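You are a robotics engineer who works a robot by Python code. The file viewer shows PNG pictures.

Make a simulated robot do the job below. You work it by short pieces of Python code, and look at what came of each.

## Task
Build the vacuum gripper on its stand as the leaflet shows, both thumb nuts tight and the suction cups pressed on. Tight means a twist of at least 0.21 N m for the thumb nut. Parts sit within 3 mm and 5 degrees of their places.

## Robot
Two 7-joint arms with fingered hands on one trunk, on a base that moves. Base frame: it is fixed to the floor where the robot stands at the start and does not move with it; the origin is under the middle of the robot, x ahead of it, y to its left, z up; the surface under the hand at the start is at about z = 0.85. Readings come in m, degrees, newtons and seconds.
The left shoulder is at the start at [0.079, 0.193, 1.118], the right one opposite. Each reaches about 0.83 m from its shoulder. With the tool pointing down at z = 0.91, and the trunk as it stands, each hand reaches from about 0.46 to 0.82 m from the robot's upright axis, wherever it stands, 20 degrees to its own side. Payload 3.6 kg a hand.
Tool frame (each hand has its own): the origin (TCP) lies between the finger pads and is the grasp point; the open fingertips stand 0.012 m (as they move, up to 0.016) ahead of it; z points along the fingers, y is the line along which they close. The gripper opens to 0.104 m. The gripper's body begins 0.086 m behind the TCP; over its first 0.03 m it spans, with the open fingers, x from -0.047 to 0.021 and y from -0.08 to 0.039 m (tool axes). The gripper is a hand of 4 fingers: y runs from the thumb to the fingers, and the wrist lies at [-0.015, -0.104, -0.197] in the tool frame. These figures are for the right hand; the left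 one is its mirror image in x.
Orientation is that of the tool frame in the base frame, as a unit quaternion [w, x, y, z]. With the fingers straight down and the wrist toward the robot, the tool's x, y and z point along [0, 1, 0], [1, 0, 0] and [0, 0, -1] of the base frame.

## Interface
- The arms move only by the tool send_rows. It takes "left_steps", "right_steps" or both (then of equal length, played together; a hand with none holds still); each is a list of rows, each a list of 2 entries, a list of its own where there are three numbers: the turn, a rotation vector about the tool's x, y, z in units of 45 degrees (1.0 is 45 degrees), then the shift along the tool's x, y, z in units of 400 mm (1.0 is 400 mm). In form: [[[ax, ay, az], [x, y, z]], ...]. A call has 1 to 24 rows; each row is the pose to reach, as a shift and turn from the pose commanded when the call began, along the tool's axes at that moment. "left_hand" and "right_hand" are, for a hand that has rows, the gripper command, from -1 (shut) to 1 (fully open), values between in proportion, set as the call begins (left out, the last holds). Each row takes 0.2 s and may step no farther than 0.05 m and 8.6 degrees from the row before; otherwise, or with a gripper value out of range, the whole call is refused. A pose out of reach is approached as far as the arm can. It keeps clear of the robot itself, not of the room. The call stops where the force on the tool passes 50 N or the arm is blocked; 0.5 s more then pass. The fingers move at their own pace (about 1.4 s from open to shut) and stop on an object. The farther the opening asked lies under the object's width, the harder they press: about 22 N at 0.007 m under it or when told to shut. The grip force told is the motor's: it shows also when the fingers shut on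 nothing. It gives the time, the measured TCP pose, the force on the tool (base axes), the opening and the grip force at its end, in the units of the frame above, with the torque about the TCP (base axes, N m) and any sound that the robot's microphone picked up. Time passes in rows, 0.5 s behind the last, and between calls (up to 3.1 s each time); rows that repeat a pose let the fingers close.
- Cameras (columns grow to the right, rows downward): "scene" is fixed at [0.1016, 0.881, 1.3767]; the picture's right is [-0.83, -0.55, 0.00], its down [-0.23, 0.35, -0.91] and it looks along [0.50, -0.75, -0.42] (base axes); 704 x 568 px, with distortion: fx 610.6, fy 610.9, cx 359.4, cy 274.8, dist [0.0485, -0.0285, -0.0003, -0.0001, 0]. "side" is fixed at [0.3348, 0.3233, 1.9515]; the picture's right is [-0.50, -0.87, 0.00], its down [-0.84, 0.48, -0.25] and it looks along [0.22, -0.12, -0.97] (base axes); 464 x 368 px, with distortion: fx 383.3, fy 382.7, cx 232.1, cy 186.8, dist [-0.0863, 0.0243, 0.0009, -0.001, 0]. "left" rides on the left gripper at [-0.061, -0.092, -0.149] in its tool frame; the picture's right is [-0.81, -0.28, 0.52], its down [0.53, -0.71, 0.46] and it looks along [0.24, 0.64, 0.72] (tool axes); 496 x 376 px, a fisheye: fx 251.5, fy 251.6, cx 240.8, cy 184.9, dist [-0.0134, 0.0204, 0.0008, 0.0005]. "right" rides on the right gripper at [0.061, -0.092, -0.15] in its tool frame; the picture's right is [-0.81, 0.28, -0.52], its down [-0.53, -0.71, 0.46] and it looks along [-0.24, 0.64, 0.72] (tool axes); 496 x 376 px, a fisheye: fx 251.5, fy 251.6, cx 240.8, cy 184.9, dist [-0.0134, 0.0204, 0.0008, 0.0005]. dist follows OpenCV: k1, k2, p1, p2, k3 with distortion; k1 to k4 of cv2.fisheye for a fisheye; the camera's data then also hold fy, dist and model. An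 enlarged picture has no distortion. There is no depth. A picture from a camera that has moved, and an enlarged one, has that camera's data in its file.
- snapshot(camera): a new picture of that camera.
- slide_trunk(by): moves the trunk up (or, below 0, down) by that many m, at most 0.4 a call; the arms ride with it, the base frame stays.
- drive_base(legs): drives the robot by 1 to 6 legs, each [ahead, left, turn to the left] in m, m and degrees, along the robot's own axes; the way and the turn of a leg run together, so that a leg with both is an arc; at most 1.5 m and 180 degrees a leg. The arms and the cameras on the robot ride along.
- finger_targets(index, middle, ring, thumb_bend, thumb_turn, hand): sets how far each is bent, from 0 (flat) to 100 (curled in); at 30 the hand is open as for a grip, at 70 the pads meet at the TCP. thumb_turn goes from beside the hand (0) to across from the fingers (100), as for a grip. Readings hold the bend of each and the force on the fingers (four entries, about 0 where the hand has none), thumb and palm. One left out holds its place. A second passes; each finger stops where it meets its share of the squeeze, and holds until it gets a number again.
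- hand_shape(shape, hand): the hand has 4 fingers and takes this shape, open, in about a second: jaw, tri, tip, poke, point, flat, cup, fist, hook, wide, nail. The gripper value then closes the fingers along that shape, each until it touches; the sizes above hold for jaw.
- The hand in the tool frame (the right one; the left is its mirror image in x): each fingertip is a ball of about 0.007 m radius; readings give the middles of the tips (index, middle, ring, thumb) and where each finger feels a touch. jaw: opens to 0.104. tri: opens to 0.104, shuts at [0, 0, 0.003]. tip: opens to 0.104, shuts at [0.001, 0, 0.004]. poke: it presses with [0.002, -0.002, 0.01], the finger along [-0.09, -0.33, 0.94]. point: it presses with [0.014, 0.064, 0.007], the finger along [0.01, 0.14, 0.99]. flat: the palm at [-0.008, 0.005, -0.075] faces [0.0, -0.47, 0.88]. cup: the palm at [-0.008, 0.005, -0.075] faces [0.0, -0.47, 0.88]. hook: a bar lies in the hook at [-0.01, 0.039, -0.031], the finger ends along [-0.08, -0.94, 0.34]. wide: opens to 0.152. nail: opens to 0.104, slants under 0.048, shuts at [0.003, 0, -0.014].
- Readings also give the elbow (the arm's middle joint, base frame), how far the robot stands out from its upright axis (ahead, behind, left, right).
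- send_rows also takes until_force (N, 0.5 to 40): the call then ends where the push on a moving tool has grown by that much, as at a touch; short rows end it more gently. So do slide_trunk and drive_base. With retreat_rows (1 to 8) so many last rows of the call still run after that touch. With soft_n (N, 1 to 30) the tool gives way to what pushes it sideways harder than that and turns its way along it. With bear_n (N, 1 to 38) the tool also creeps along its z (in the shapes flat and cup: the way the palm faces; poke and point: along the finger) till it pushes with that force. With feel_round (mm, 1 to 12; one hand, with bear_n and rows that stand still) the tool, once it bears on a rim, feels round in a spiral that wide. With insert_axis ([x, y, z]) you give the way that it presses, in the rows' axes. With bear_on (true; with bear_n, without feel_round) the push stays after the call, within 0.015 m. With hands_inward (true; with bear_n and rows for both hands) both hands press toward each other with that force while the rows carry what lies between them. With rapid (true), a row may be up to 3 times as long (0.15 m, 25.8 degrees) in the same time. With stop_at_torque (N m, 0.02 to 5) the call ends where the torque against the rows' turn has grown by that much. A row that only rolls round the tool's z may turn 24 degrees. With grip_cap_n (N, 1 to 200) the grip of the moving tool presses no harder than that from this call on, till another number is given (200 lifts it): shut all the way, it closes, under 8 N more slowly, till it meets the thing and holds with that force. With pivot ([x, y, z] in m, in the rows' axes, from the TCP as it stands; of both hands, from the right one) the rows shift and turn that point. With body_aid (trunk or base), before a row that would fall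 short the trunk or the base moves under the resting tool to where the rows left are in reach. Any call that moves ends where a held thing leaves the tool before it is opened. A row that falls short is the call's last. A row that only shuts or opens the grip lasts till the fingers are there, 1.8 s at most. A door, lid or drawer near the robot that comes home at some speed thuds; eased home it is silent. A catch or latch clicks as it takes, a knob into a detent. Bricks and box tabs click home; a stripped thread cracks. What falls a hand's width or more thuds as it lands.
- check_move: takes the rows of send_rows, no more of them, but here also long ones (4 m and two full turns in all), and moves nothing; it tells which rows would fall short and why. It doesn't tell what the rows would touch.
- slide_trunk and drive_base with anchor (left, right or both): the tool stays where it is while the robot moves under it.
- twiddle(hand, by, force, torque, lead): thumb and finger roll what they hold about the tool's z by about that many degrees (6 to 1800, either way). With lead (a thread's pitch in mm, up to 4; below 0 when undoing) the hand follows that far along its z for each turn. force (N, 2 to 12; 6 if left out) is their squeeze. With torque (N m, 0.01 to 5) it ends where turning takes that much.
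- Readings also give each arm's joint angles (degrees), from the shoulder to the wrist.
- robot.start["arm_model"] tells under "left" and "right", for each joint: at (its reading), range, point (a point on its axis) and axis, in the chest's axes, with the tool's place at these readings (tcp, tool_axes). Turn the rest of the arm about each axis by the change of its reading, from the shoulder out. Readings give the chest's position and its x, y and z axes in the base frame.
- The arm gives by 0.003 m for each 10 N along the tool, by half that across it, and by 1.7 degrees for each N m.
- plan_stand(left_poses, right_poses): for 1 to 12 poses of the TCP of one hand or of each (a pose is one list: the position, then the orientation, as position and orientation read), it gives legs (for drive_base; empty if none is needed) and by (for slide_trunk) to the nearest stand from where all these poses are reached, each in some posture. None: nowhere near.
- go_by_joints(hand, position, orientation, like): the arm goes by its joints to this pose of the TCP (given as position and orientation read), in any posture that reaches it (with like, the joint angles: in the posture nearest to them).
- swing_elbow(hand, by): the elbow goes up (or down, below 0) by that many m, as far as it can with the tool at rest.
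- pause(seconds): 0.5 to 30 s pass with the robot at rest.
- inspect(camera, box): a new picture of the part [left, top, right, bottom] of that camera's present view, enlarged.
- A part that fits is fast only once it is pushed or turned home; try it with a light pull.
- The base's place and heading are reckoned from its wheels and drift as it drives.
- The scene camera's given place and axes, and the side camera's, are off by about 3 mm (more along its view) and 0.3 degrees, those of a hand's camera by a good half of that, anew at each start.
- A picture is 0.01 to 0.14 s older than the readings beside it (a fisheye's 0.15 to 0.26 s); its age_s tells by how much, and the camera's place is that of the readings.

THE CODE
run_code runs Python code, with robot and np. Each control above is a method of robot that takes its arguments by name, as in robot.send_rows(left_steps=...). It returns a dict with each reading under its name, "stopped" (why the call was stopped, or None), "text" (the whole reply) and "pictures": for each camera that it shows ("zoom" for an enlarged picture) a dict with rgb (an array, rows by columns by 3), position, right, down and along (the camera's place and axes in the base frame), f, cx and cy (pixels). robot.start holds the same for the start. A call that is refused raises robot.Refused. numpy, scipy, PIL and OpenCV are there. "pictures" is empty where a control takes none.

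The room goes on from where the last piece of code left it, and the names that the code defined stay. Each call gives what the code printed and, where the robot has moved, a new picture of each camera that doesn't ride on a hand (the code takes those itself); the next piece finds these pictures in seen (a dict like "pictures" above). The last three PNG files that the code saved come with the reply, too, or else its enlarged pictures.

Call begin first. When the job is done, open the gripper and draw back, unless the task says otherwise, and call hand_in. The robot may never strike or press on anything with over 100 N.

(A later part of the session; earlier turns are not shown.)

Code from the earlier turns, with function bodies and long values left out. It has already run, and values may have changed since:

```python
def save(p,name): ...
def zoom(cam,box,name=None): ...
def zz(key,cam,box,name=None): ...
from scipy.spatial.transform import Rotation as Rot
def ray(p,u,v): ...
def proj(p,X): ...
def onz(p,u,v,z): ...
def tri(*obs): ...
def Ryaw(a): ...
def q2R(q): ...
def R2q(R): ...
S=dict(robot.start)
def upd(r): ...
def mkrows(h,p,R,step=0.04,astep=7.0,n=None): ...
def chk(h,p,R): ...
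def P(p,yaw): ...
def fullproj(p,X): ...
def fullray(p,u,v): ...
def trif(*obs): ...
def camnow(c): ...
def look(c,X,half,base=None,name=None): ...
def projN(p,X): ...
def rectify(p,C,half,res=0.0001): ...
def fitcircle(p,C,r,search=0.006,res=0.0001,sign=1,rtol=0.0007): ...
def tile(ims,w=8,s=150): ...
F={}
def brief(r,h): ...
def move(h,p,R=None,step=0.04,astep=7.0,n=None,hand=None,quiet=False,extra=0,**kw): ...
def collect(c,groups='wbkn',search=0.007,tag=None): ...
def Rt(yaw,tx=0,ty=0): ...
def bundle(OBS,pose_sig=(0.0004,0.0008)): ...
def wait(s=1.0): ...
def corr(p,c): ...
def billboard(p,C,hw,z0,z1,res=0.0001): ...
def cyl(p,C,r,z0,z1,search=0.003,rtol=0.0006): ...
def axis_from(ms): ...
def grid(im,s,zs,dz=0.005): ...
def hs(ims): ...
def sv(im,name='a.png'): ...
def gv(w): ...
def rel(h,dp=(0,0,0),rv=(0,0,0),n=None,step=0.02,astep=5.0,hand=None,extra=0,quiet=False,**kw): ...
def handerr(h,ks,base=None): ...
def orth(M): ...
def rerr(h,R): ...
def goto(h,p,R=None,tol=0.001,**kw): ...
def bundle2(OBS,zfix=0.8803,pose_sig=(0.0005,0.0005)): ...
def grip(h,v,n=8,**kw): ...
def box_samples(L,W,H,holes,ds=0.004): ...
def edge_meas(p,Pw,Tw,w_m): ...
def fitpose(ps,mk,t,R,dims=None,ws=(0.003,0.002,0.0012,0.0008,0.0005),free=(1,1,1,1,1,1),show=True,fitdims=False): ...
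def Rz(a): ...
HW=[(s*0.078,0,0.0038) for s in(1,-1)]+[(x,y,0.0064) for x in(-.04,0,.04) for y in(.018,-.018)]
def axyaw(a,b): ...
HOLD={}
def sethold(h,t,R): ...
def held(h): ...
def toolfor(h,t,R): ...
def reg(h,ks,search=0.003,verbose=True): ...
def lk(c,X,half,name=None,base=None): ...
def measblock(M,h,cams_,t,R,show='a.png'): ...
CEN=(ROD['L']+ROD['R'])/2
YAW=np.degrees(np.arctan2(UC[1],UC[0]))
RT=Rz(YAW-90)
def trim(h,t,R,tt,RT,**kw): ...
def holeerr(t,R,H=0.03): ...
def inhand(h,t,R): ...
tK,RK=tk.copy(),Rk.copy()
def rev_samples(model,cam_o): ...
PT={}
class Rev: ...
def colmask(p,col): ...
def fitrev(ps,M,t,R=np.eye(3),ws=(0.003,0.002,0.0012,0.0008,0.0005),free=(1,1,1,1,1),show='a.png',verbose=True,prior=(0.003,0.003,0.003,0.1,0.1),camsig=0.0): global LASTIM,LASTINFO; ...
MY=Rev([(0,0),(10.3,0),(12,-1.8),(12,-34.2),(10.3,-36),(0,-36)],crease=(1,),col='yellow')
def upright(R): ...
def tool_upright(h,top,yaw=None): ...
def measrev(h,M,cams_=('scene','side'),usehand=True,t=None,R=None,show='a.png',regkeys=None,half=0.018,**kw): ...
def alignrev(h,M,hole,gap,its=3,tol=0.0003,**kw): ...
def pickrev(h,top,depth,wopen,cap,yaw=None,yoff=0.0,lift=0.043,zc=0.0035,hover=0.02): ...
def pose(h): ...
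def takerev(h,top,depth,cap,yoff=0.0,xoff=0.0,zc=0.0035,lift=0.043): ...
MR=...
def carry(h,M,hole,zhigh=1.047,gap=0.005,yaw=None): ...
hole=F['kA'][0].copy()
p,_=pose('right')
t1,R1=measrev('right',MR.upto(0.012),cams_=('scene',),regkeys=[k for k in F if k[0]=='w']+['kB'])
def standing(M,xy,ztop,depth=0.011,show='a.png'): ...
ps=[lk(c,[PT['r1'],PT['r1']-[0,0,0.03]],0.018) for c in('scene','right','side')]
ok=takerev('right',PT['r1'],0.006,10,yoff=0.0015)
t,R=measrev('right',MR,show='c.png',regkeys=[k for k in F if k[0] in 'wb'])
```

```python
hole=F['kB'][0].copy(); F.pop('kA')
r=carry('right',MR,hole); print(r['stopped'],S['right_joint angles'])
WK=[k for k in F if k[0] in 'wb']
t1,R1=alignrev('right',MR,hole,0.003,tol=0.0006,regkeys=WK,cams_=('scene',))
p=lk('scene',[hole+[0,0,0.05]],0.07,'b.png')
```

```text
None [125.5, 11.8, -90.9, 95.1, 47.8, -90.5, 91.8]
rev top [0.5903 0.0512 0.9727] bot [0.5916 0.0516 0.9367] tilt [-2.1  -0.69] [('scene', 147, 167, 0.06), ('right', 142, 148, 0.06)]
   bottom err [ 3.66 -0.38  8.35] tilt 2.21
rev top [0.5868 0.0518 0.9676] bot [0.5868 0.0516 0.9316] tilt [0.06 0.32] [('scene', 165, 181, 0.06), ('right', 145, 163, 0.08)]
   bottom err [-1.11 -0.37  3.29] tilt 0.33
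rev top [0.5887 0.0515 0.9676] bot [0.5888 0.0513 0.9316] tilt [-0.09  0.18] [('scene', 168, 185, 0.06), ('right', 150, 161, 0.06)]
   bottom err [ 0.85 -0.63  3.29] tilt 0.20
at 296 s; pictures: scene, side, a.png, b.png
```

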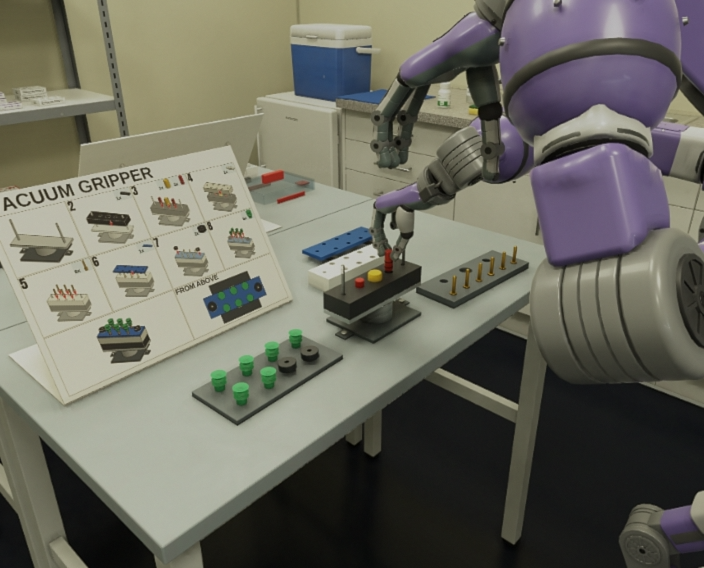

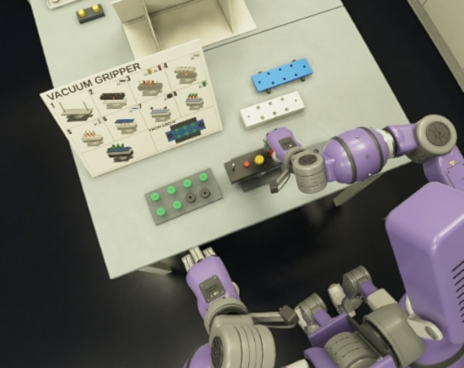

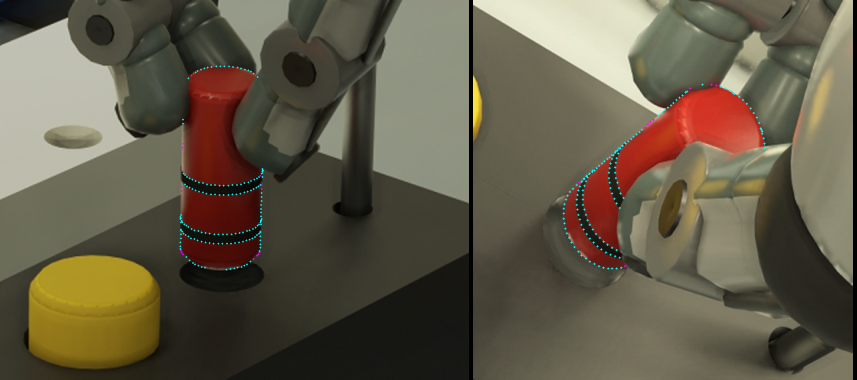

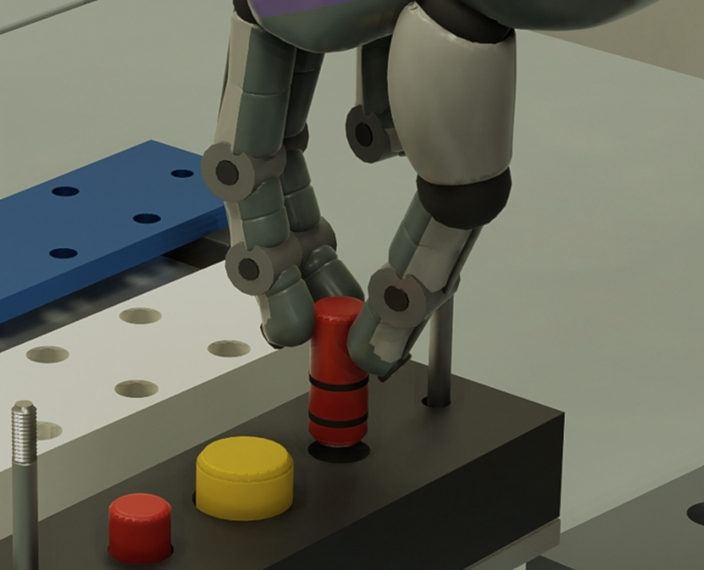

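```python
r=rel('right',[-0.0005,0.0004,-0.021],n=18,until_force=5); wait(0.6); print(brief(S,'right'),S['right_finger forces'])
t1,R1=measrev('right',MR.upto(0.014),cams_=('scene',),regkeys=WK,show='b.png'); print('top above block',t1[2]-hole[2])
if t1[2]-hole[2]<0.022:
    grip('right',gv(0.026),n=4)
    rel('right',[0,0,0.10],step=0.02,quiet=True); move('right',[0.66,-0.06,1.05],YAW,quiet=True); wait(0.6)
    t=standing(MR,hole,0.941); print('proud',t[2]-hole[2])
    t=standing(MY,tK,0.941,show=False); print('proud',t[2]-hole[2])
    p=lk('scene',[tK],0.11,'c.png')
```

```text
right t=299.9 stop=None p=[0.5861 0.0532 0.9454] F=[-0.5, 0.4, 0.2] T=[0.03, 0.03, 0.0] w=0.0065 gf=7.0
t=300.5 stop=None p=[0.5861 0.0532 0.9457] F=[-0.5, -0.8, -0.2] T=[0.01, 0.03, 0.01] w=0.0065 gf=8.4 [3.5, 6.1, 0.0, 0.1, 7.1, 0.0]
rev top [0.5879 0.0525 0.9466] bot [0.5892 0.0519 0.9106] tilt [-2.13  1.  ] [('scene', 25, 29, 0.03), ('right', 34, 39, 0.03)]
top above block 0.018209408697858143
right t=302.5 stop=None p=[0.5861 0.0532 0.9458] F=[0.3, 0.5, -0.2] T=[-0.04, 0.01, 0.0] w=0.0233 gf=0.0 ff [0.0, 0.0, 0.1, 0.0, 0.1, 0.0]
rev top [0.5878 0.0514 0.9405] bot [0.5878 0.0514 0.9045] tilt [0. 0.] [('scene', 55, 55, 0.06), ('side', 53, 53, 0.05)]
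proud 0.012098048155206875
rev top [0.5924 0.0894 0.9407] bot [0.5924 0.0894 0.9047] tilt [0. 0.] [('scene', 95, 121, 0.1), ('side', 92, 144, 0.15)]
proud 0.012300439117713613
at 306 s; pictures: scene, side, b.png, a.png, c.png
```

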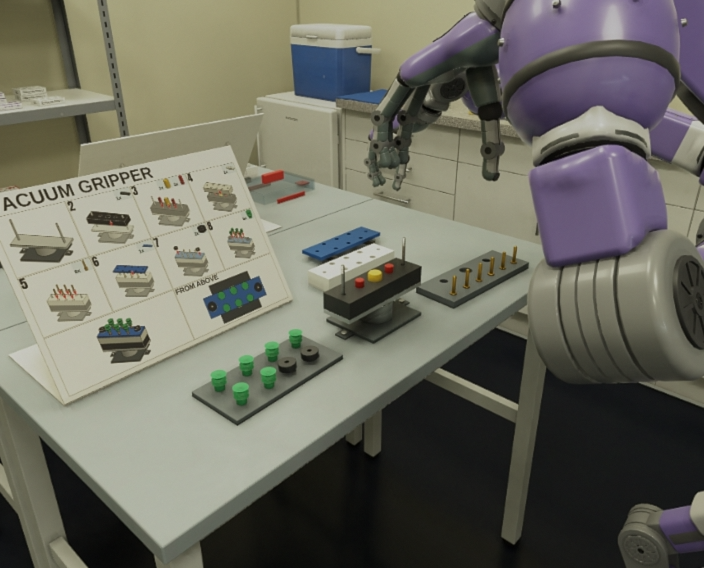

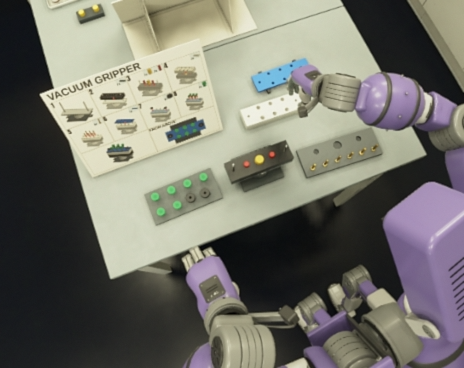

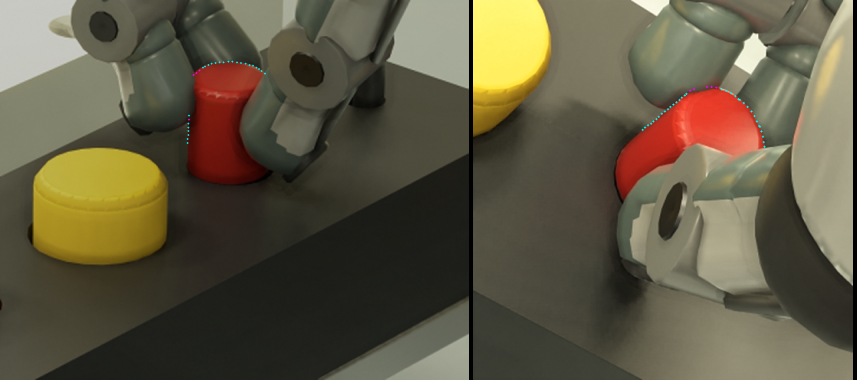

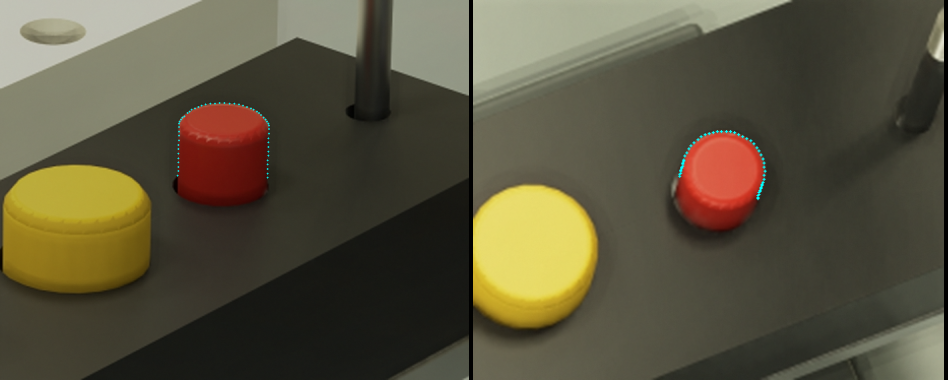

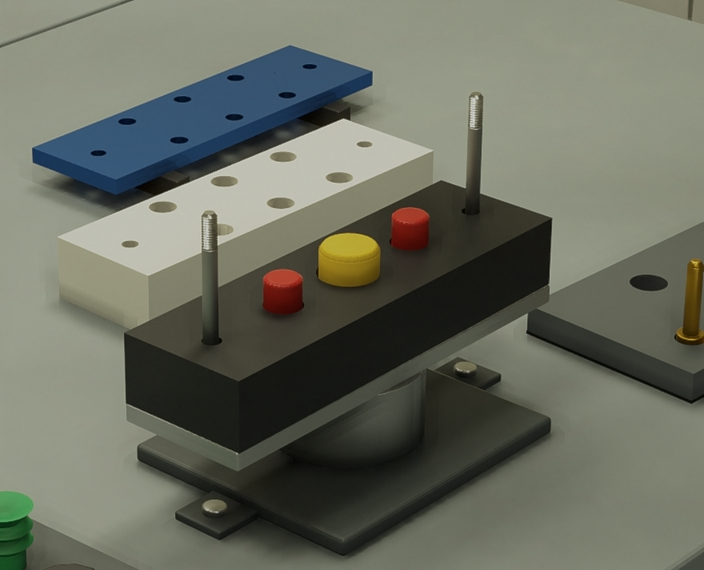

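```python
F.pop('kB'); 
upd(robot.hand_shape(shape='jaw',hand='right'))
WC=(F['w0'][0]+F['w1'][0])/2; wy=axyaw('w0','w1')-90; print(WC,wy)
print(chk('right',[WC[0],WC[1],0.87],Ryaw(wy)))
move('right',[WC[0],WC[1],0.96],wy,hand=gv(0.078),grip_cap_n=200)
goto('right',[WC[0],WC[1],0.90],wy)
reg('right',WK); p,_=pose('right'); g=np.array([WC[0],WC[1],0.870]); print(p-g)
r=rel('right',g-p,n=8,until_force=5); wait(0.6); print(pose('right')[0]-g,S['right_joint angles'])
p=lk('scene',[WC+[0,0,0.02]],0.12,'a.png')
```

```text
[ 0.7286 -0.0434  0.8803] -9.67955734835327
every row is in reach
right fingertips at the last pose, as now bent (base frame): [[0.789, -0.05, 0.866], [0.786, -0.066, 0.865], [0.782, -0.082, 0.868], [0.671, -0.036, 0.867]]
right t=308.0 stop=None p=[ 0.7301 -0.0453  0.9584] F=[-0.7, 0.1, -0.6] T=[0.0, -0.01, 0.03] w=0.078 gf=0.0 err 3.1mm 0.49deg
right t=311.0 stop=None p=[ 0.7294 -0.0437  0.9007] F=[0.3, -0.7, 0.2] T=[0.0, -0.03, 0.03] w=0.0785 gf=0.1 perr [1.4 0.1 0.7] rerr [-0.03 -0.06 -0.17]
reg right [-1.15 -0.21 -0.54] 6 res [0.08, 0.1, 0.05, 0.01, 0.02, 0.03]
[0.0008 0.0002 0.0302]
right t=313.0 stop=None p=[ 0.7285 -0.0448  0.8709] F=[-0.1, 0.4, -0.4] T=[-0.01, -0.01, 0.0] w=0.0785 gf=0.0
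[-0.001  -0.0009  0.0014] [115.6, 8.8, -89.7, 51.0, 54.2, -64.9, 60.3]
at 314 s; pictures: scene, side, a.png
```

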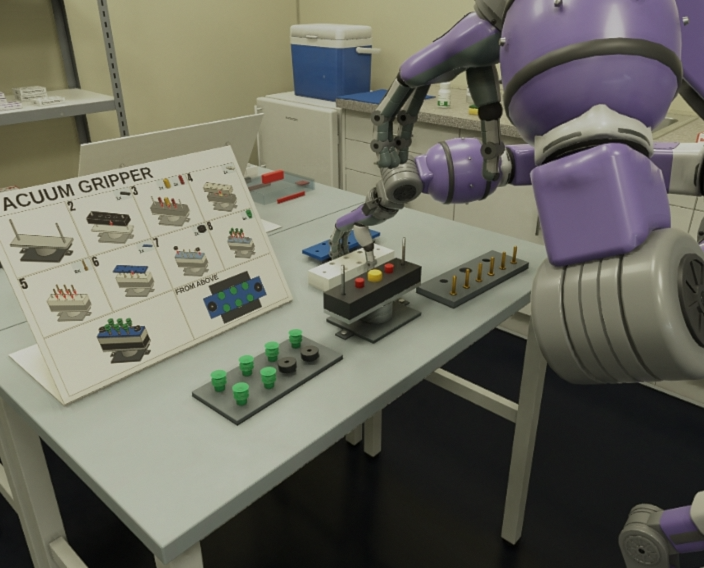

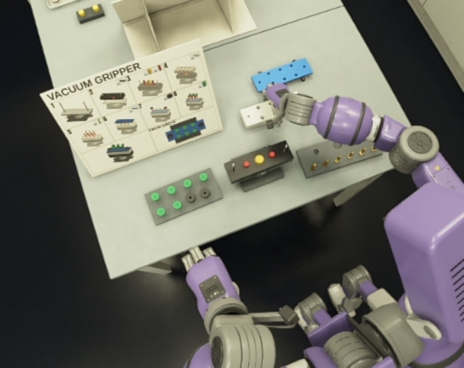

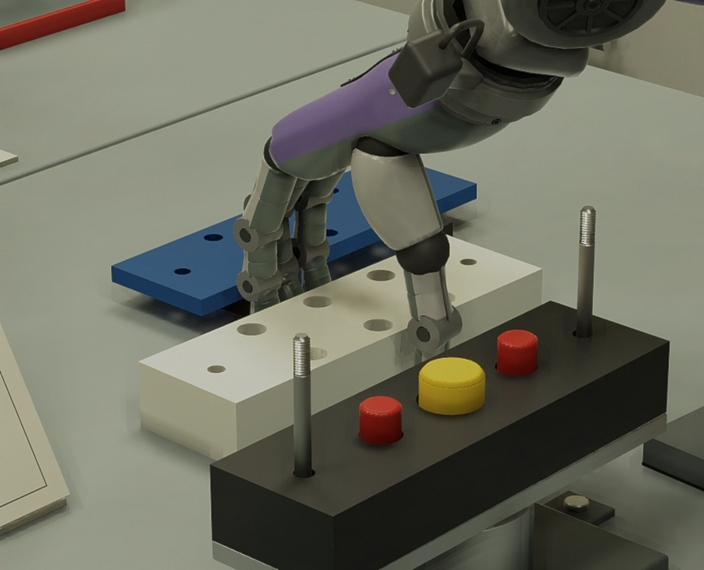

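```python
grip('right',-1,n=6,grip_cap_n=200); print(S['right_fingertips'])
rel('right',[0,0,0.02],n=5); wait(1); print(brief(S,'right'),S['right_finger forces'])
MW=box_samples(0.19,0.058,0.03,HW)
for k in [k for k in F if k[0]=='w']: F.pop(k)
tw,Rw=measblock(MW,'right',['scene','side'],WC+[0,0,0.02],Rz(wy-90)); sethold('right',tw,Rw); print(inhand('right',tw,Rw))
rel('right',[0,0,0.15],step=0.025)
pt,Rt_=toolfor('right',[*CEN,0.980+0.03+0.012],RT); print(pt)
move('right',pt+[0,0,0.028],Rt_,step=0.025); goto('right',pt,Rt_)
tw,Rw=measblock(MW,'right',['scene','side'],*held('right'),show='b.png'); print(holeerr(tw,Rw))
```

```text
right t=316.2 stop=None p=[ 0.7287 -0.045   0.8709] F=[0.2, 0.4, 0.5] T=[0.05, 0.02, 0.07] w=0.0477 gf=22.1 ff [12.0, 7.4, 2.6, 0.0, 22.2, 0.1]
[[0.005, 0.0324, 0.0035], [-0.0119, 0.0326, 0.0048], [-0.0282, 0.0325, 0.0002], [0.0001, -0.0338, 0.0022]]
right t=317.7 stop=None p=[ 0.7292 -0.0445  0.8898] F=[-0.4, -0.1, -4.1] T=[0.01, 0.02, 0.02] w=0.0473 gf=22.0
t=318.7 stop=None p=[ 0.7291 -0.0441  0.8894] F=[1.1, -0.4, -4.5] T=[0.0, -0.03, 0.02] w=0.0474 gf=22.0 [11.3, 7.2, 3.0, 0.0, 21.4, 0.0]
fit [ 0.7277 -0.0429  0.8982] eul zyx [-100.96   -2.05    0.02] [('scene', 334, 0.064), ('side', 193, 0.186)] 
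(array([ 0.5, -1.4, -9.1]), array([ 0.04, -1.93,  1.13]))
right t=320.4 stop=None p=[ 0.7292 -0.043   1.0384] F=[-0.1, -0.6, -4.4] T=[-0.01, 0.0, 0.02] w=0.0474 gf=22.1
[0.5946 0.089  1.0129]
right t=322.5 stop=None p=[0.5936 0.089  1.0441] F=[0.1, -0.6, -4.0] T=[0.0, 0.0, 0.02] w=0.0475 gf=21.2 err 3.3mm 0.30deg
right t=325.3 stop=None p=[0.5929 0.0906 1.012 ] F=[0.6, -0.3, -4.6] T=[0.02, 0.01, -0.02] w=0.0471 gf=22.5 perr [-1.5  0.8 -0.9] rerr [-0.34 -0.11 -0.22]
fit [0.5932 0.0906 1.0212] eul zyx [-98.14  -0.01   0.15] [('scene', 365, 0.049), ('side', 198, 0.186)] 
{'R': [0.48, 1.2, 11.25], 'L': [-0.24, 1.33, 11.21]}
at 325 s; pictures: scene, side, a.png, b.png
```

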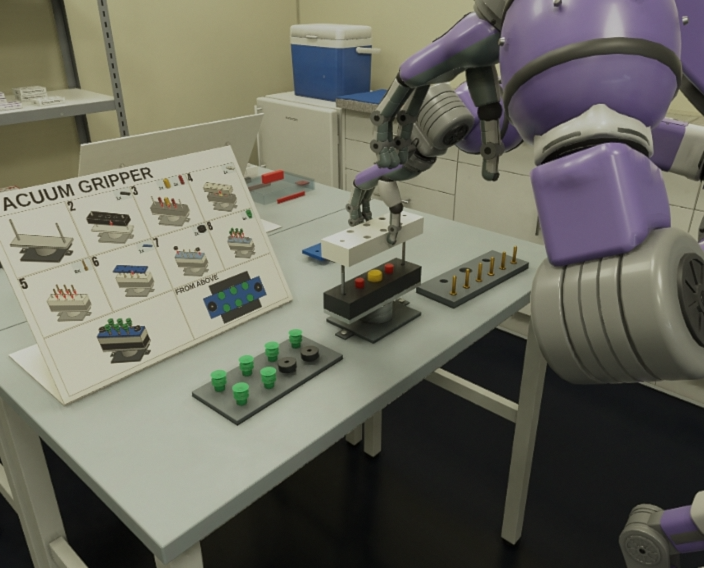

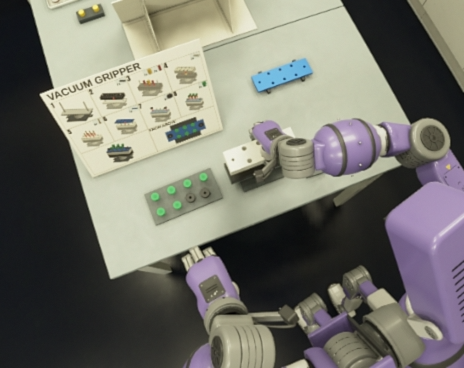

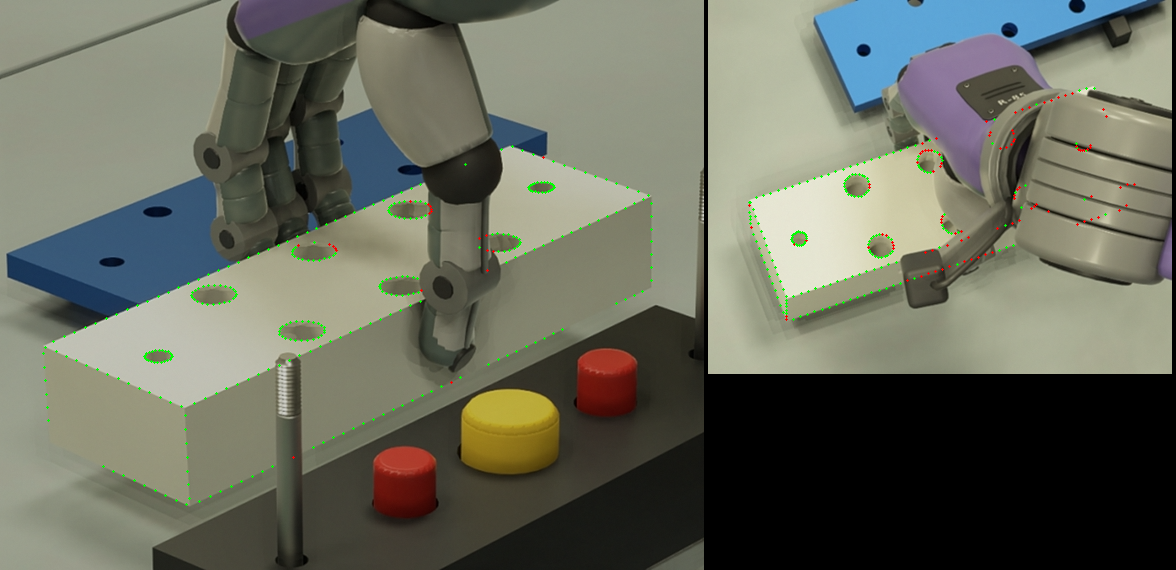

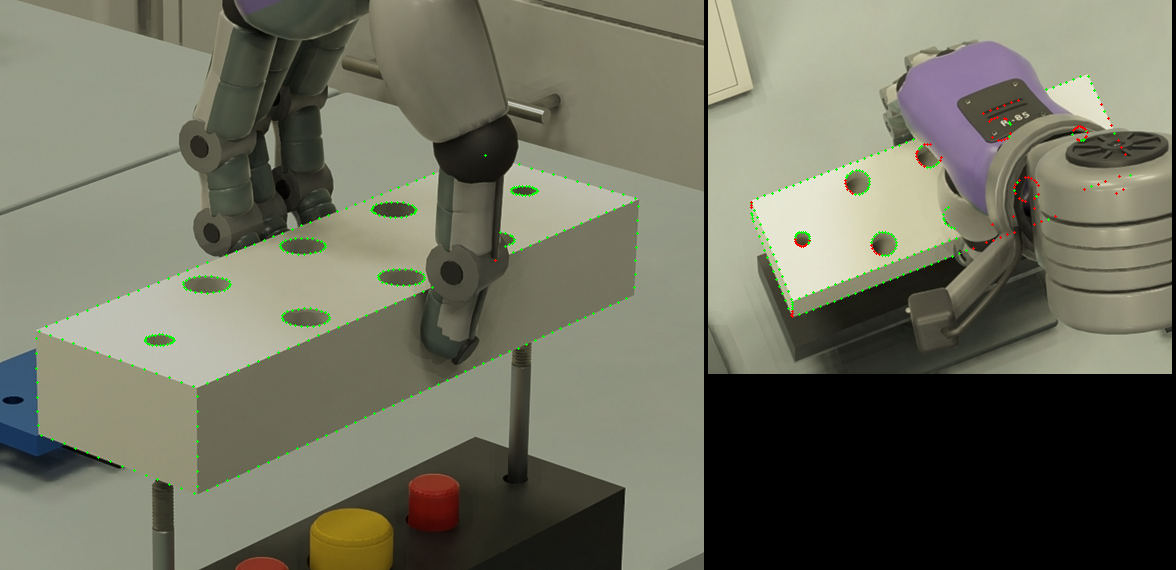

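```python
rel('right',[-0.0001,-0.0011,-0.008],[0,0,-0.15],n=3,quiet=True); wait(0.8)
tw,Rw=measblock(MW,'right',['scene','side'],tw+[0,-0.001,-0.008],Rw,show=False); he=holeerr(tw,Rw); print(he)
if max(np.hypot(*v[:2]) for v in he.values())<1.3:
    z0=pose('right')[0][2]; e=np.mean(list(he.values()),0)/1000
    r=rel('right',[-e[0]*0.5,-e[1]*0.5,-0.016],n=16,until_force=6); wait(0.6); print(brief(S,'right'))
    tw,Rw=measblock(MW,'right',['scene','side'],tw+[0,0,pose('right')[0][2]-z0],Rw); print(holeerr(tw,Rw))
```

```text
fit [0.5935 0.0896 1.0131] eul zyx [-99.5   -0.03   0.19] [('scene', 365, 0.048), ('side', 210, 0.184)] 
{'R': [-1.07, 0.46, 3.19], 'L': [1.88, 0.02, 3.1]}
at 327 s; pictures: scene, side, 878_zoom.png, 879_zoom.png
```

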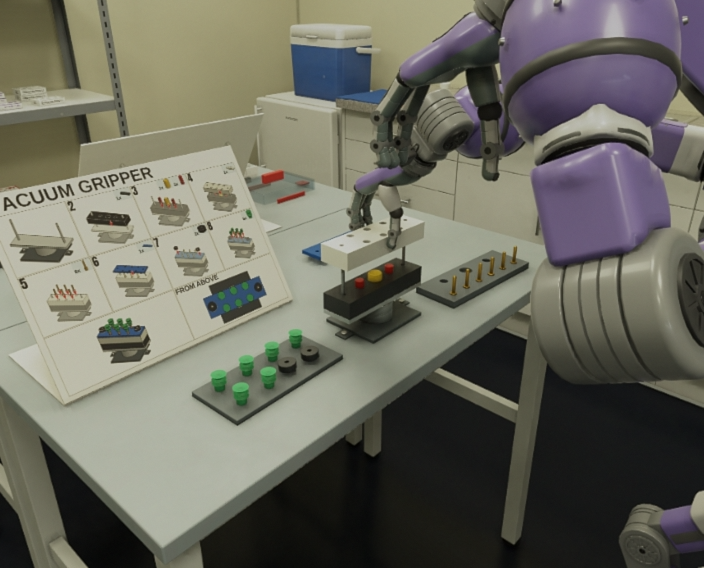

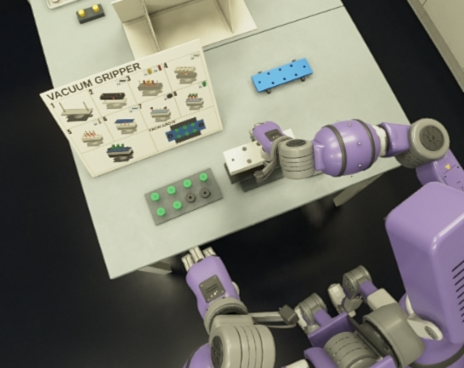

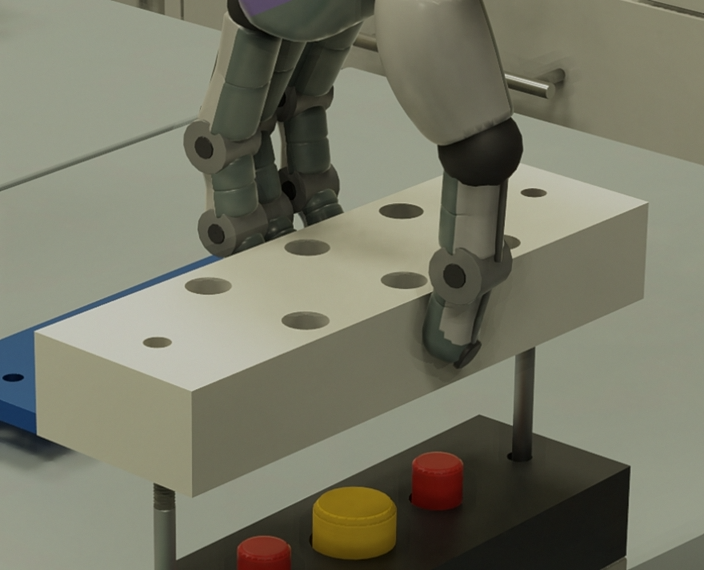

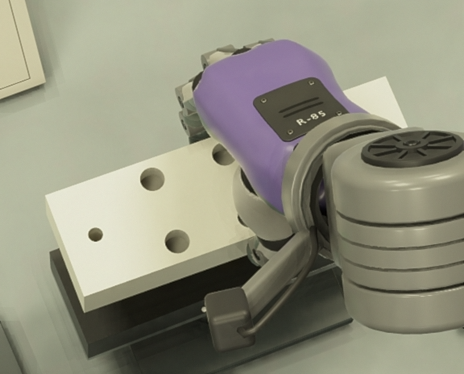

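```python
for i in range(8):
    wait(0.5); tw,Rw=measblock(MW,'right',['scene','side'],tw,Rw,show=False); print('   ',holeerr(tw,Rw),rerr('right',YAW),S['right_finger forces'],S['right_gripper_force'])
```

```text
fit [0.5934 0.0895 1.0132] eul zyx [-99.     0.37   0.13] [('scene', 365, 0.066), ('side', 168, 0.14)] 
    {'R': [-0.48, 0.41, 2.69], 'L': [1.14, 0.19, 3.69]} [ 1.65 -0.35  0.83] [12.2, 7.6, 2.8, 0.0, 22.2, 0.0] 21.6
fit [0.5934 0.0895 1.0132] eul zyx [-98.99   0.39   0.12] [('scene', 364, 0.063), ('side', 199, 0.19)] 
    {'R': [-0.51, 0.47, 2.68], 'L': [1.07, 0.25, 3.74]} [ 1.65 -0.35  0.83] [12.1, 7.7, 2.6, 0.0, 22.2, 0.1] 22.1
fit [0.5934 0.0895 1.0132] eul zyx [-99.     0.39   0.13] [('scene', 365, 0.059), ('side', 193, 0.189)] 
    {'R': [-0.51, 0.45, 2.68], 'L': [1.09, 0.23, 3.73]} [ 1.65 -0.35  0.83] [12.0, 7.7, 2.6, 0.0, 22.3, 0.0] 21.9
fit [0.5934 0.0895 1.0132] eul zyx [-99.     0.39   0.13] [('scene', 364, 0.062), ('side', 195, 0.183)] 
    {'R': [-0.5, 0.43, 2.67], 'L': [1.1, 0.21, 3.73]} [ 1.65 -0.35  0.83] [12.1, 7.7, 2.7, 0.0, 22.2, 0.0] 21.3
fit [0.5934 0.0895 1.0132] eul zyx [-99.     0.39   0.13] [('scene', 363, 0.064), ('side', 195, 0.156)] 
    {'R': [-0.5, 0.43, 2.67], 'L': [1.09, 0.21, 3.72]} [ 1.65 -0.35  0.83] [12.0, 7.7, 2.8, 0.0, 22.2, 0.0] 22.1
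fit [0.5934 0.0895 1.0132] eul zyx [-98.99   0.39   0.13] [('scene', 364, 0.057), ('side', 198, 0.193)] 
    {'R': [-0.49, 0.43, 2.67], 'L': [1.08, 0.21, 3.73]} [ 1.65 -0.35  0.83] [12.1, 7.7, 2.7, 0.1, 22.2, 0.0] 22.2
fit [0.5934 0.0893 1.0132] eul zyx [-98.67   0.46   0.16] [('scene', 365, 0.06), ('side', 139, 0.278)] 
    {'R': [-0.08, 0.19, 2.56], 'L': [0.64, 0.1, 3.8]} [ 1.65 -0.35  0.83] [12.3, 7.6, 3.1, 0.0, 22.8, 0.1] 22.1
fit [0.5929 0.0886 1.0134] eul zyx [-97.22   1.44   0.38] [('scene', 365, 0.063), ('side', 200, 0.176)] 
    {'R': [1.57, -0.21, 1.47], 'L': [-1.62, 0.21, 5.4]} [ 1.65 -0.35  0.83] [12.5, 7.6, 3.3, 0.0, 22.7, 0.1] 21.6
at 331 s; pictures: scene, side, 907_zoom.png, 910_zoom.png, 911_zoom.png
```

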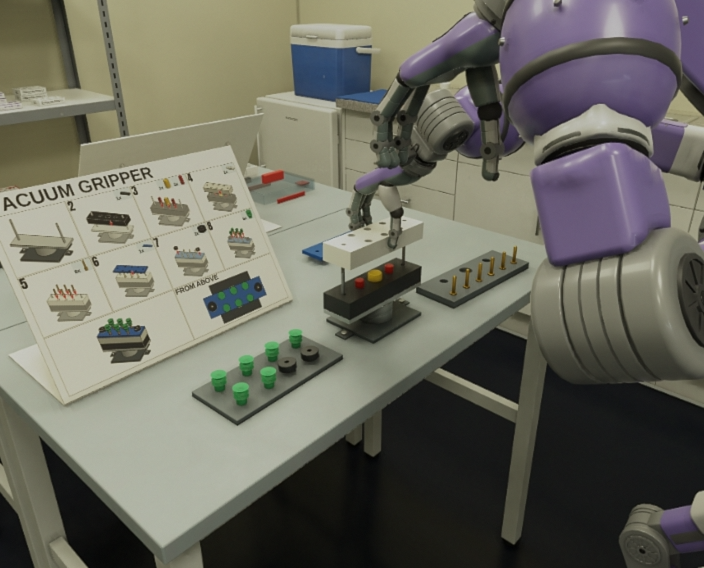

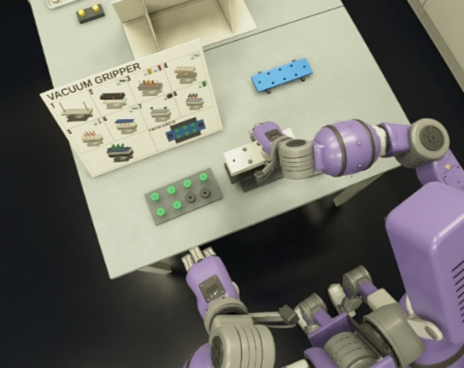

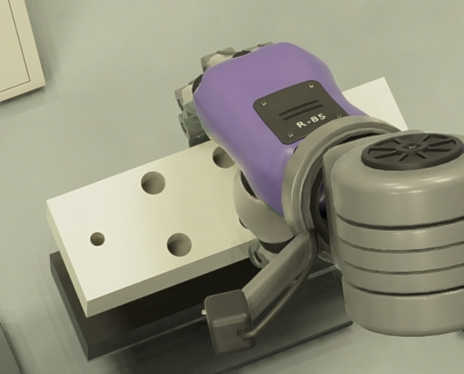

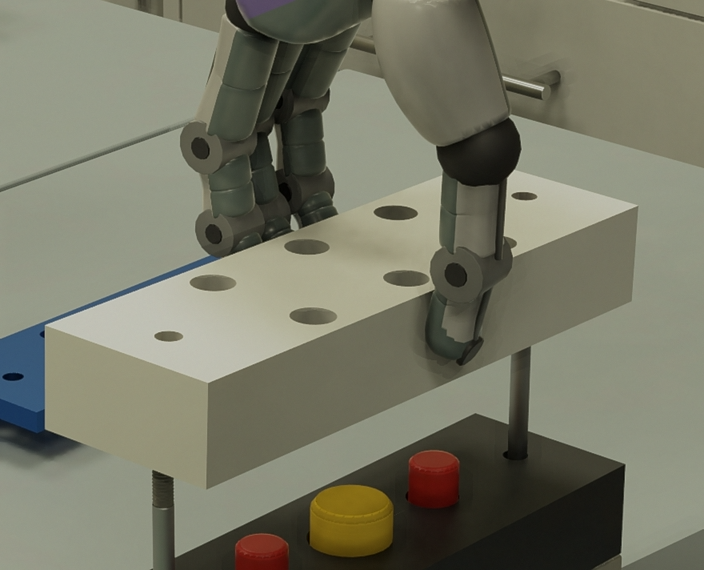

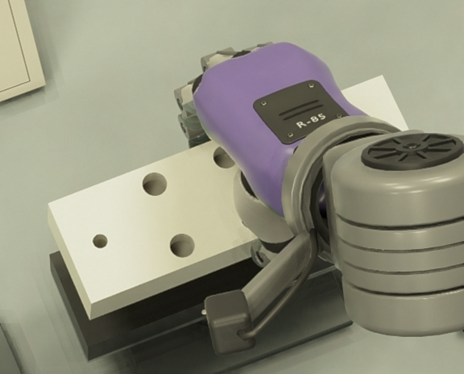

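```python
for i in range(10):
    wait(0.5); tw,Rw=measblock(MW,'right',['scene','side'],tw,Rw,show=False); he=holeerr(tw,Rw); print('   ',he)
    if max(np.hypot(*v[:2]) for v in he.values())<1.25:
        z0=pose('right')[0][2]
        r=rel('right',[0,0,-0.016],n=10,until_force=6); wait(0.6); print(brief(S,'right'))
        tw,Rw=measblock(MW,'right',['scene','side'],tw+[0,0,pose('right')[0][2]-z0],Rw); print(holeerr(tw,Rw)); break
```

```text
fit [0.5928 0.0886 1.0135] eul zyx [-97.35   1.41   0.36] [('scene', 362, 0.061), ('side', 193, 0.152)] 
    {'R': [1.35, -0.22, 1.6], 'L': [-1.51, 0.16, 5.43]}
fit [0.5929 0.0892 1.0135] eul zyx [-98.11   1.34   0.27] [('scene', 363, 0.056), ('side', 203, 0.172)] 
    {'R': [0.38, 0.51, 1.73], 'L': [-0.41, 0.6, 5.37]}
right t=334.7 stop=None p=[0.5948 0.0889 0.9891] F=[0.3, 0.4, -4.1] T=[0.02, -0.01, 0.01] w=0.0475 gf=22.4
t=335.3 stop=None p=[0.5948 0.0889 0.9891] F=[0.0, -0.1, -4.1] T=[0.0, -0.01, 0.0] w=0.0475 gf=21.9
fit [0.5931 0.0891 0.9978] eul zyx [-98.38   1.23   0.35] [('scene', 360, 0.059), ('side', 202, 0.184)] 
{'R': [0.21, 0.35, -13.9], 'L': [0.15, 0.35, -10.55]}
at 335 s; pictures: scene, side, a.png
```

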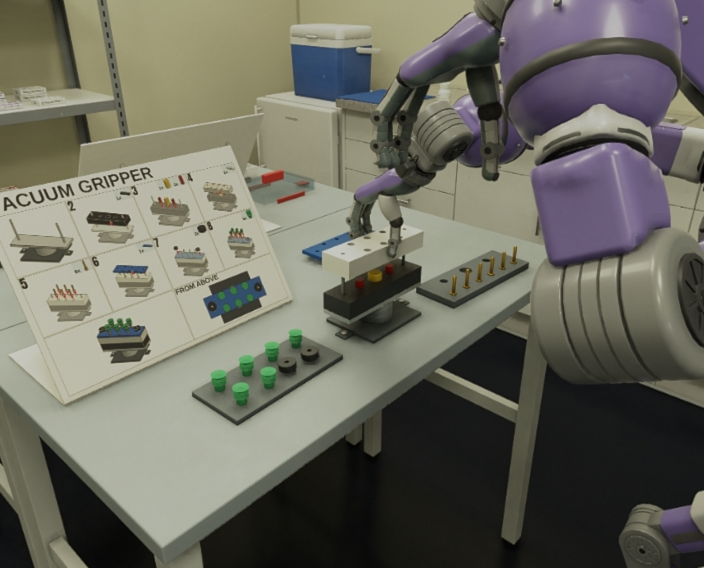

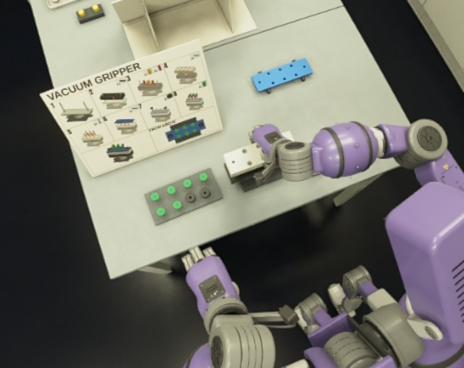

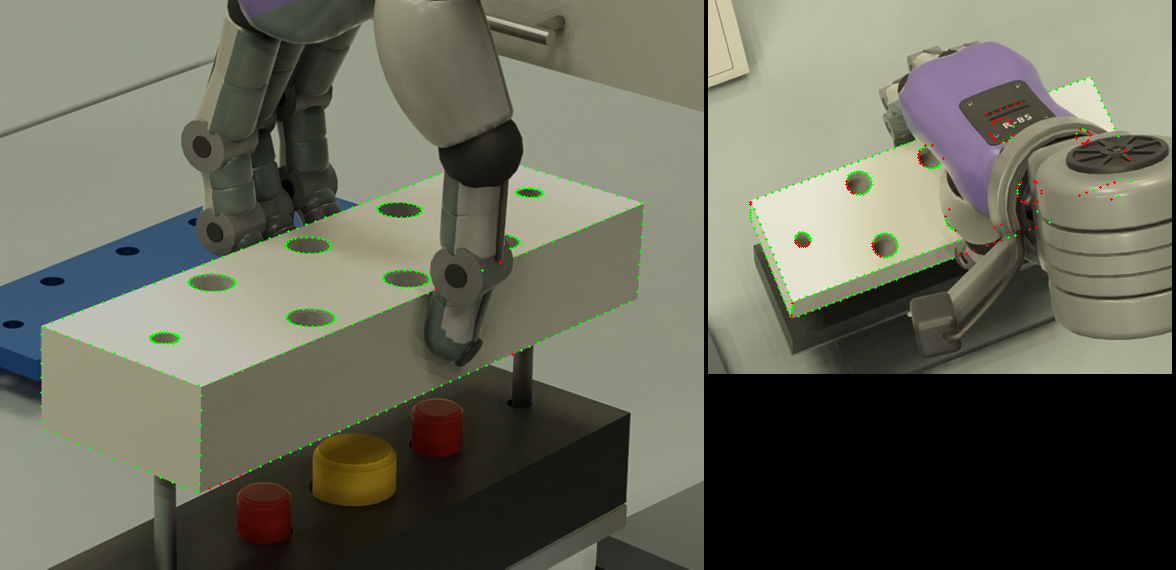

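```python
trim('right',tw,Rw,[*CEN,tw[2]-0.003],Rot.from_rotvec(Rot.from_matrix(RT@Rw.T).as_rotvec()*0.8).as_matrix()@Rw,n=2)
z0=pose('right')[0][2]; tw=tw-[0,0,0.003]
r=rel('right',[0,0,-0.021],n=10,until_force=7)
if not r['stopped']:
    r=rel('right',[0,0,-0.021],n=22,until_force=7)
wait(0.6); print(brief(S,'right'))
tw,Rw=measblock(MW,'right',['scene','side'],tw+[0,0,pose('right')[0][2]-z0],RT); print(holeerr(tw,Rw))
```

```text
right t=336.0 stop=None p=[0.5934 0.0867 0.9874] F=[-0.7, 0.7, -3.9] T=[0.02, 0.0, 0.07] w=0.0475 gf=22.1
right t=337.8 stop=stopped in row 6 (right hand): the force on the tool changed by as much as was asked; the commanded pose now lies on the row's line, as far along as the tool got p=[0.5949 0.0876 0.9801] F=[-0.4, -0.6, -1.2] T=[0.06, 0.0, -0.02] w=0.0474 gf=21.7
t=338.4 stop=None p=[0.5949 0.0876 0.9803] F=[0.9, 0.5, -2.8] T=[0.07, 0.0, 0.01] w=0.0474 gf=22.7
fit [0.593  0.0879 0.99  ] eul zyx [-98.91   4.66   0.39] [('scene', 357, 0.062), ('side', 173, 0.142)] 
{'R': [-0.27, 1.28, -26.25], 'L': [1.03, 0.59, -13.57]}
at 338 s; pictures: scene, side, a.png
```

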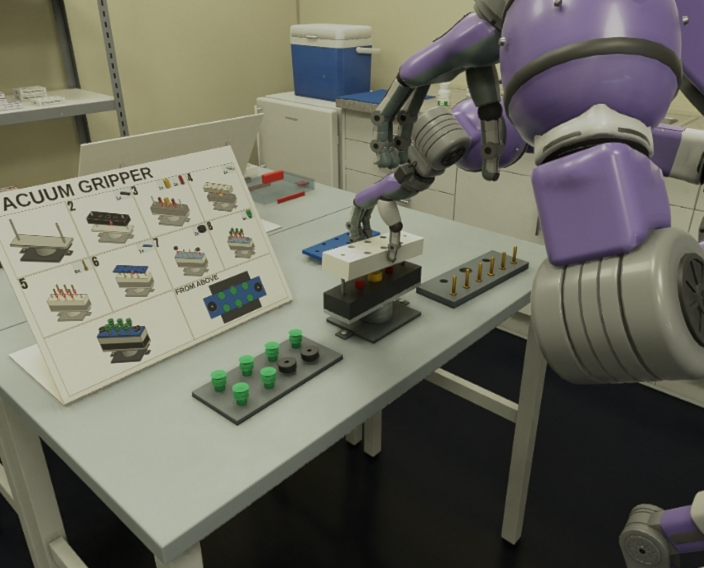

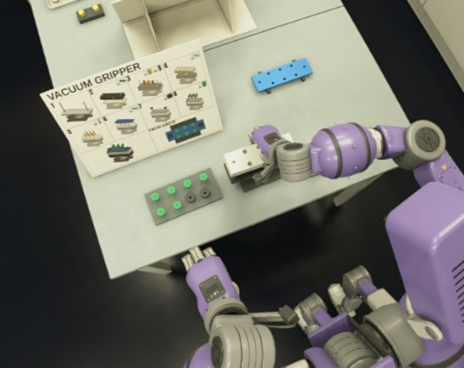

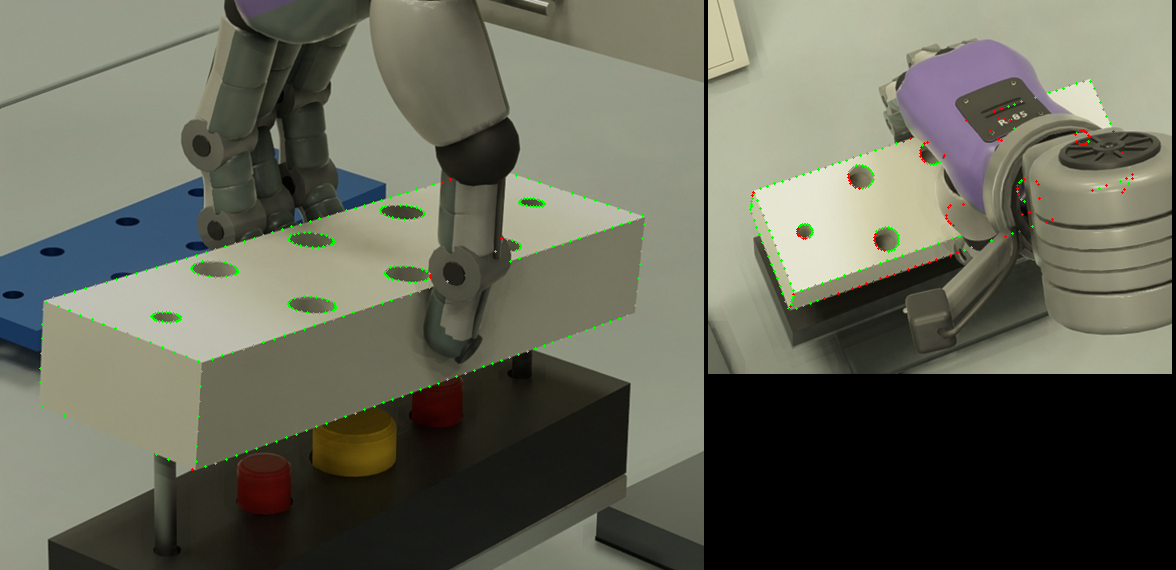

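```python
tt=np.array([*CEN,0.9980])
trim('right',tw,Rw,tt,RT,n=6,until_force=10); wait(0.8); print(brief(S,'right'))
tw,Rw=measblock(MW,'right',['scene','side'],tt,RT); print(holeerr(tw,Rw),inhand('right',tw,Rw))
```

```text
right t=340.1 stop=None p=[0.5943 0.0892 0.988 ] F=[-0.1, 0.3, -4.0] T=[0.01, 0.0, -0.02] w=0.047 gf=22.1
t=340.9 stop=None p=[0.5946 0.0889 0.9877] F=[0.0, 0.0, -4.0] T=[-0.02, 0.0, 0.01] w=0.047 gf=22.6
fit [0.5941 0.09   0.9966] eul zyx [-98.25  -2.01  -0.64] [('scene', 365, 0.058), ('side', 183, 0.186)] 
{'R': [0.59, -0.34, -10.62], 'L': [0.17, -0.35, -16.09]} (array([ 0.6, -1. , -9. ]), array([-0.04,  1.66,  1.26]))
at 341 s; pictures: scene, side, a.png
```

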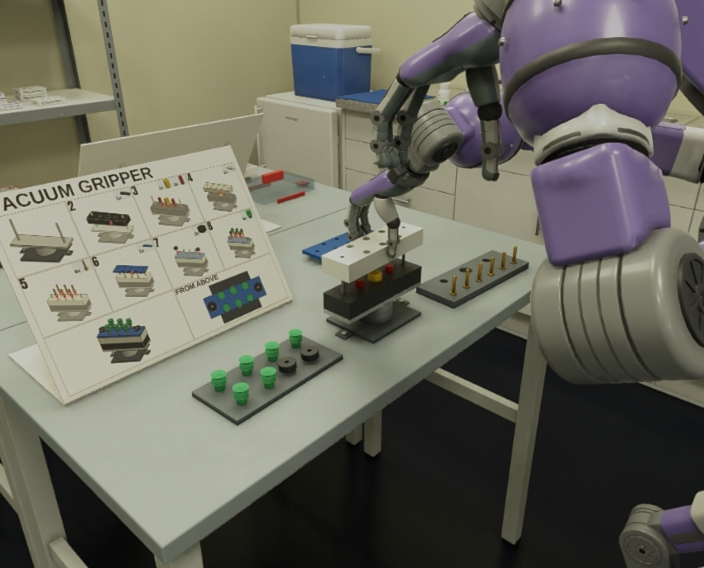

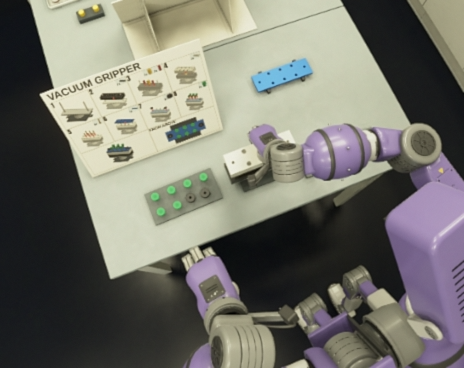

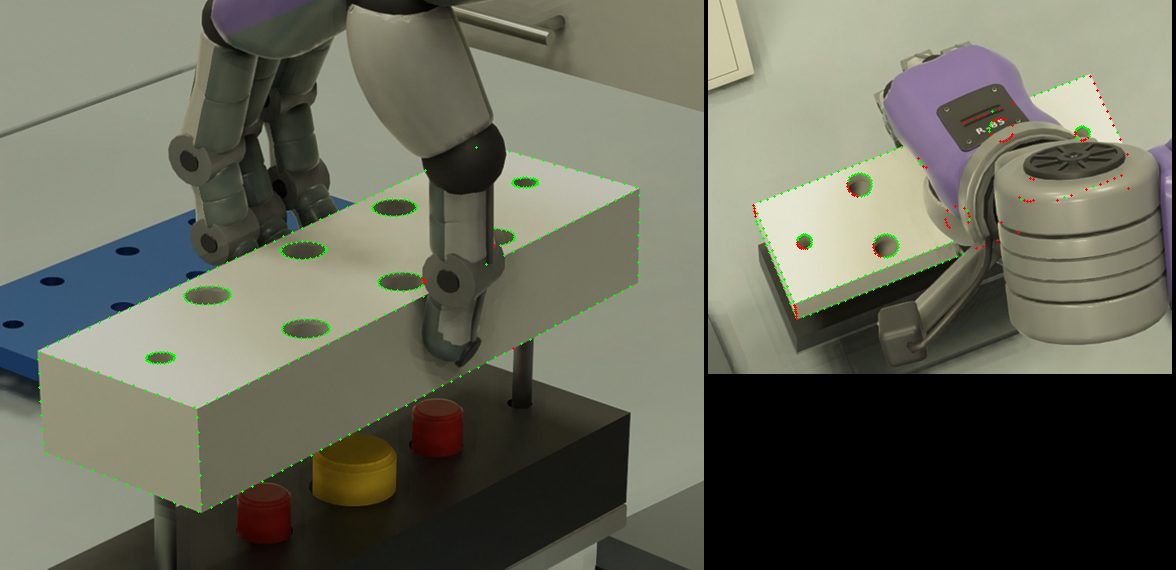

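```python
def lowerblock(h,M,t,R,dz,n,gain=0.7,uf=6,H=0.03,show='a.png',cams_=('scene','side')):
    Rn=Rot.from_rotvec(Rot.from_matrix(RT@R.T).as_rotvec()*gain).as_matrix()@R
    tt=np.array([*(t[:2]+(CEN-t[:2])*gain),t[2]-dz]); z0=pose(h)[0][2]
    r=trim(h,t,R,tt,Rn,n=n,until_force=uf,quiet=True); wait(0.6)
    t,R=measblock(M,h,list(cams_),np.array([*tt[:2],t[2]+pose(h)[0][2]-z0]),Rn,show=show); print('   ',holeerr(t,R,H),S[h+'_contact_force'],S[h+'_torque'])
    return r,t,R
for dz,n in((0.005,6),(0.008,6),(0.011,8)):
    r,tw,Rw=lowerblock('right',MW,tw,Rw,dz,n)
    if r['stopped']: break
```

```text
fit [0.5933 0.0897 0.9914] eul zyx [-98.76  -0.72  -0.13] [('scene', 365, 0.065), ('side', 169, 0.134)] 
    {'R': [-0.5, 0.08, -17.65], 'L': [0.46, -0.05, -19.61]} [0.7, 0.4, -4.4] [0.02, -0.03, -0.03]
fit [0.593  0.0894 0.9834] eul zyx [-98.65  -0.53  -0.15] [('scene', 367, 0.056), ('side', 206, 0.136)] 
    {'R': [-0.68, -0.13, -25.83], 'L': [-0.02, -0.21, -27.27]} [-0.2, 0.5, -4.1] [-0.02, -0.01, 0.02]
fit [0.593  0.089  0.9729] eul zyx [-98.35  -0.41   0.07] [('scene', 358, 0.064), ('side', 195, 0.164)] 
    {'R': [-0.09, -0.58, -36.57], 'L': [-0.23, -0.54, -37.69]} [0.2, 0.1, -4.9] [0.0, -0.02, -0.01]
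at 348 s; pictures: scene, side, a.png
```

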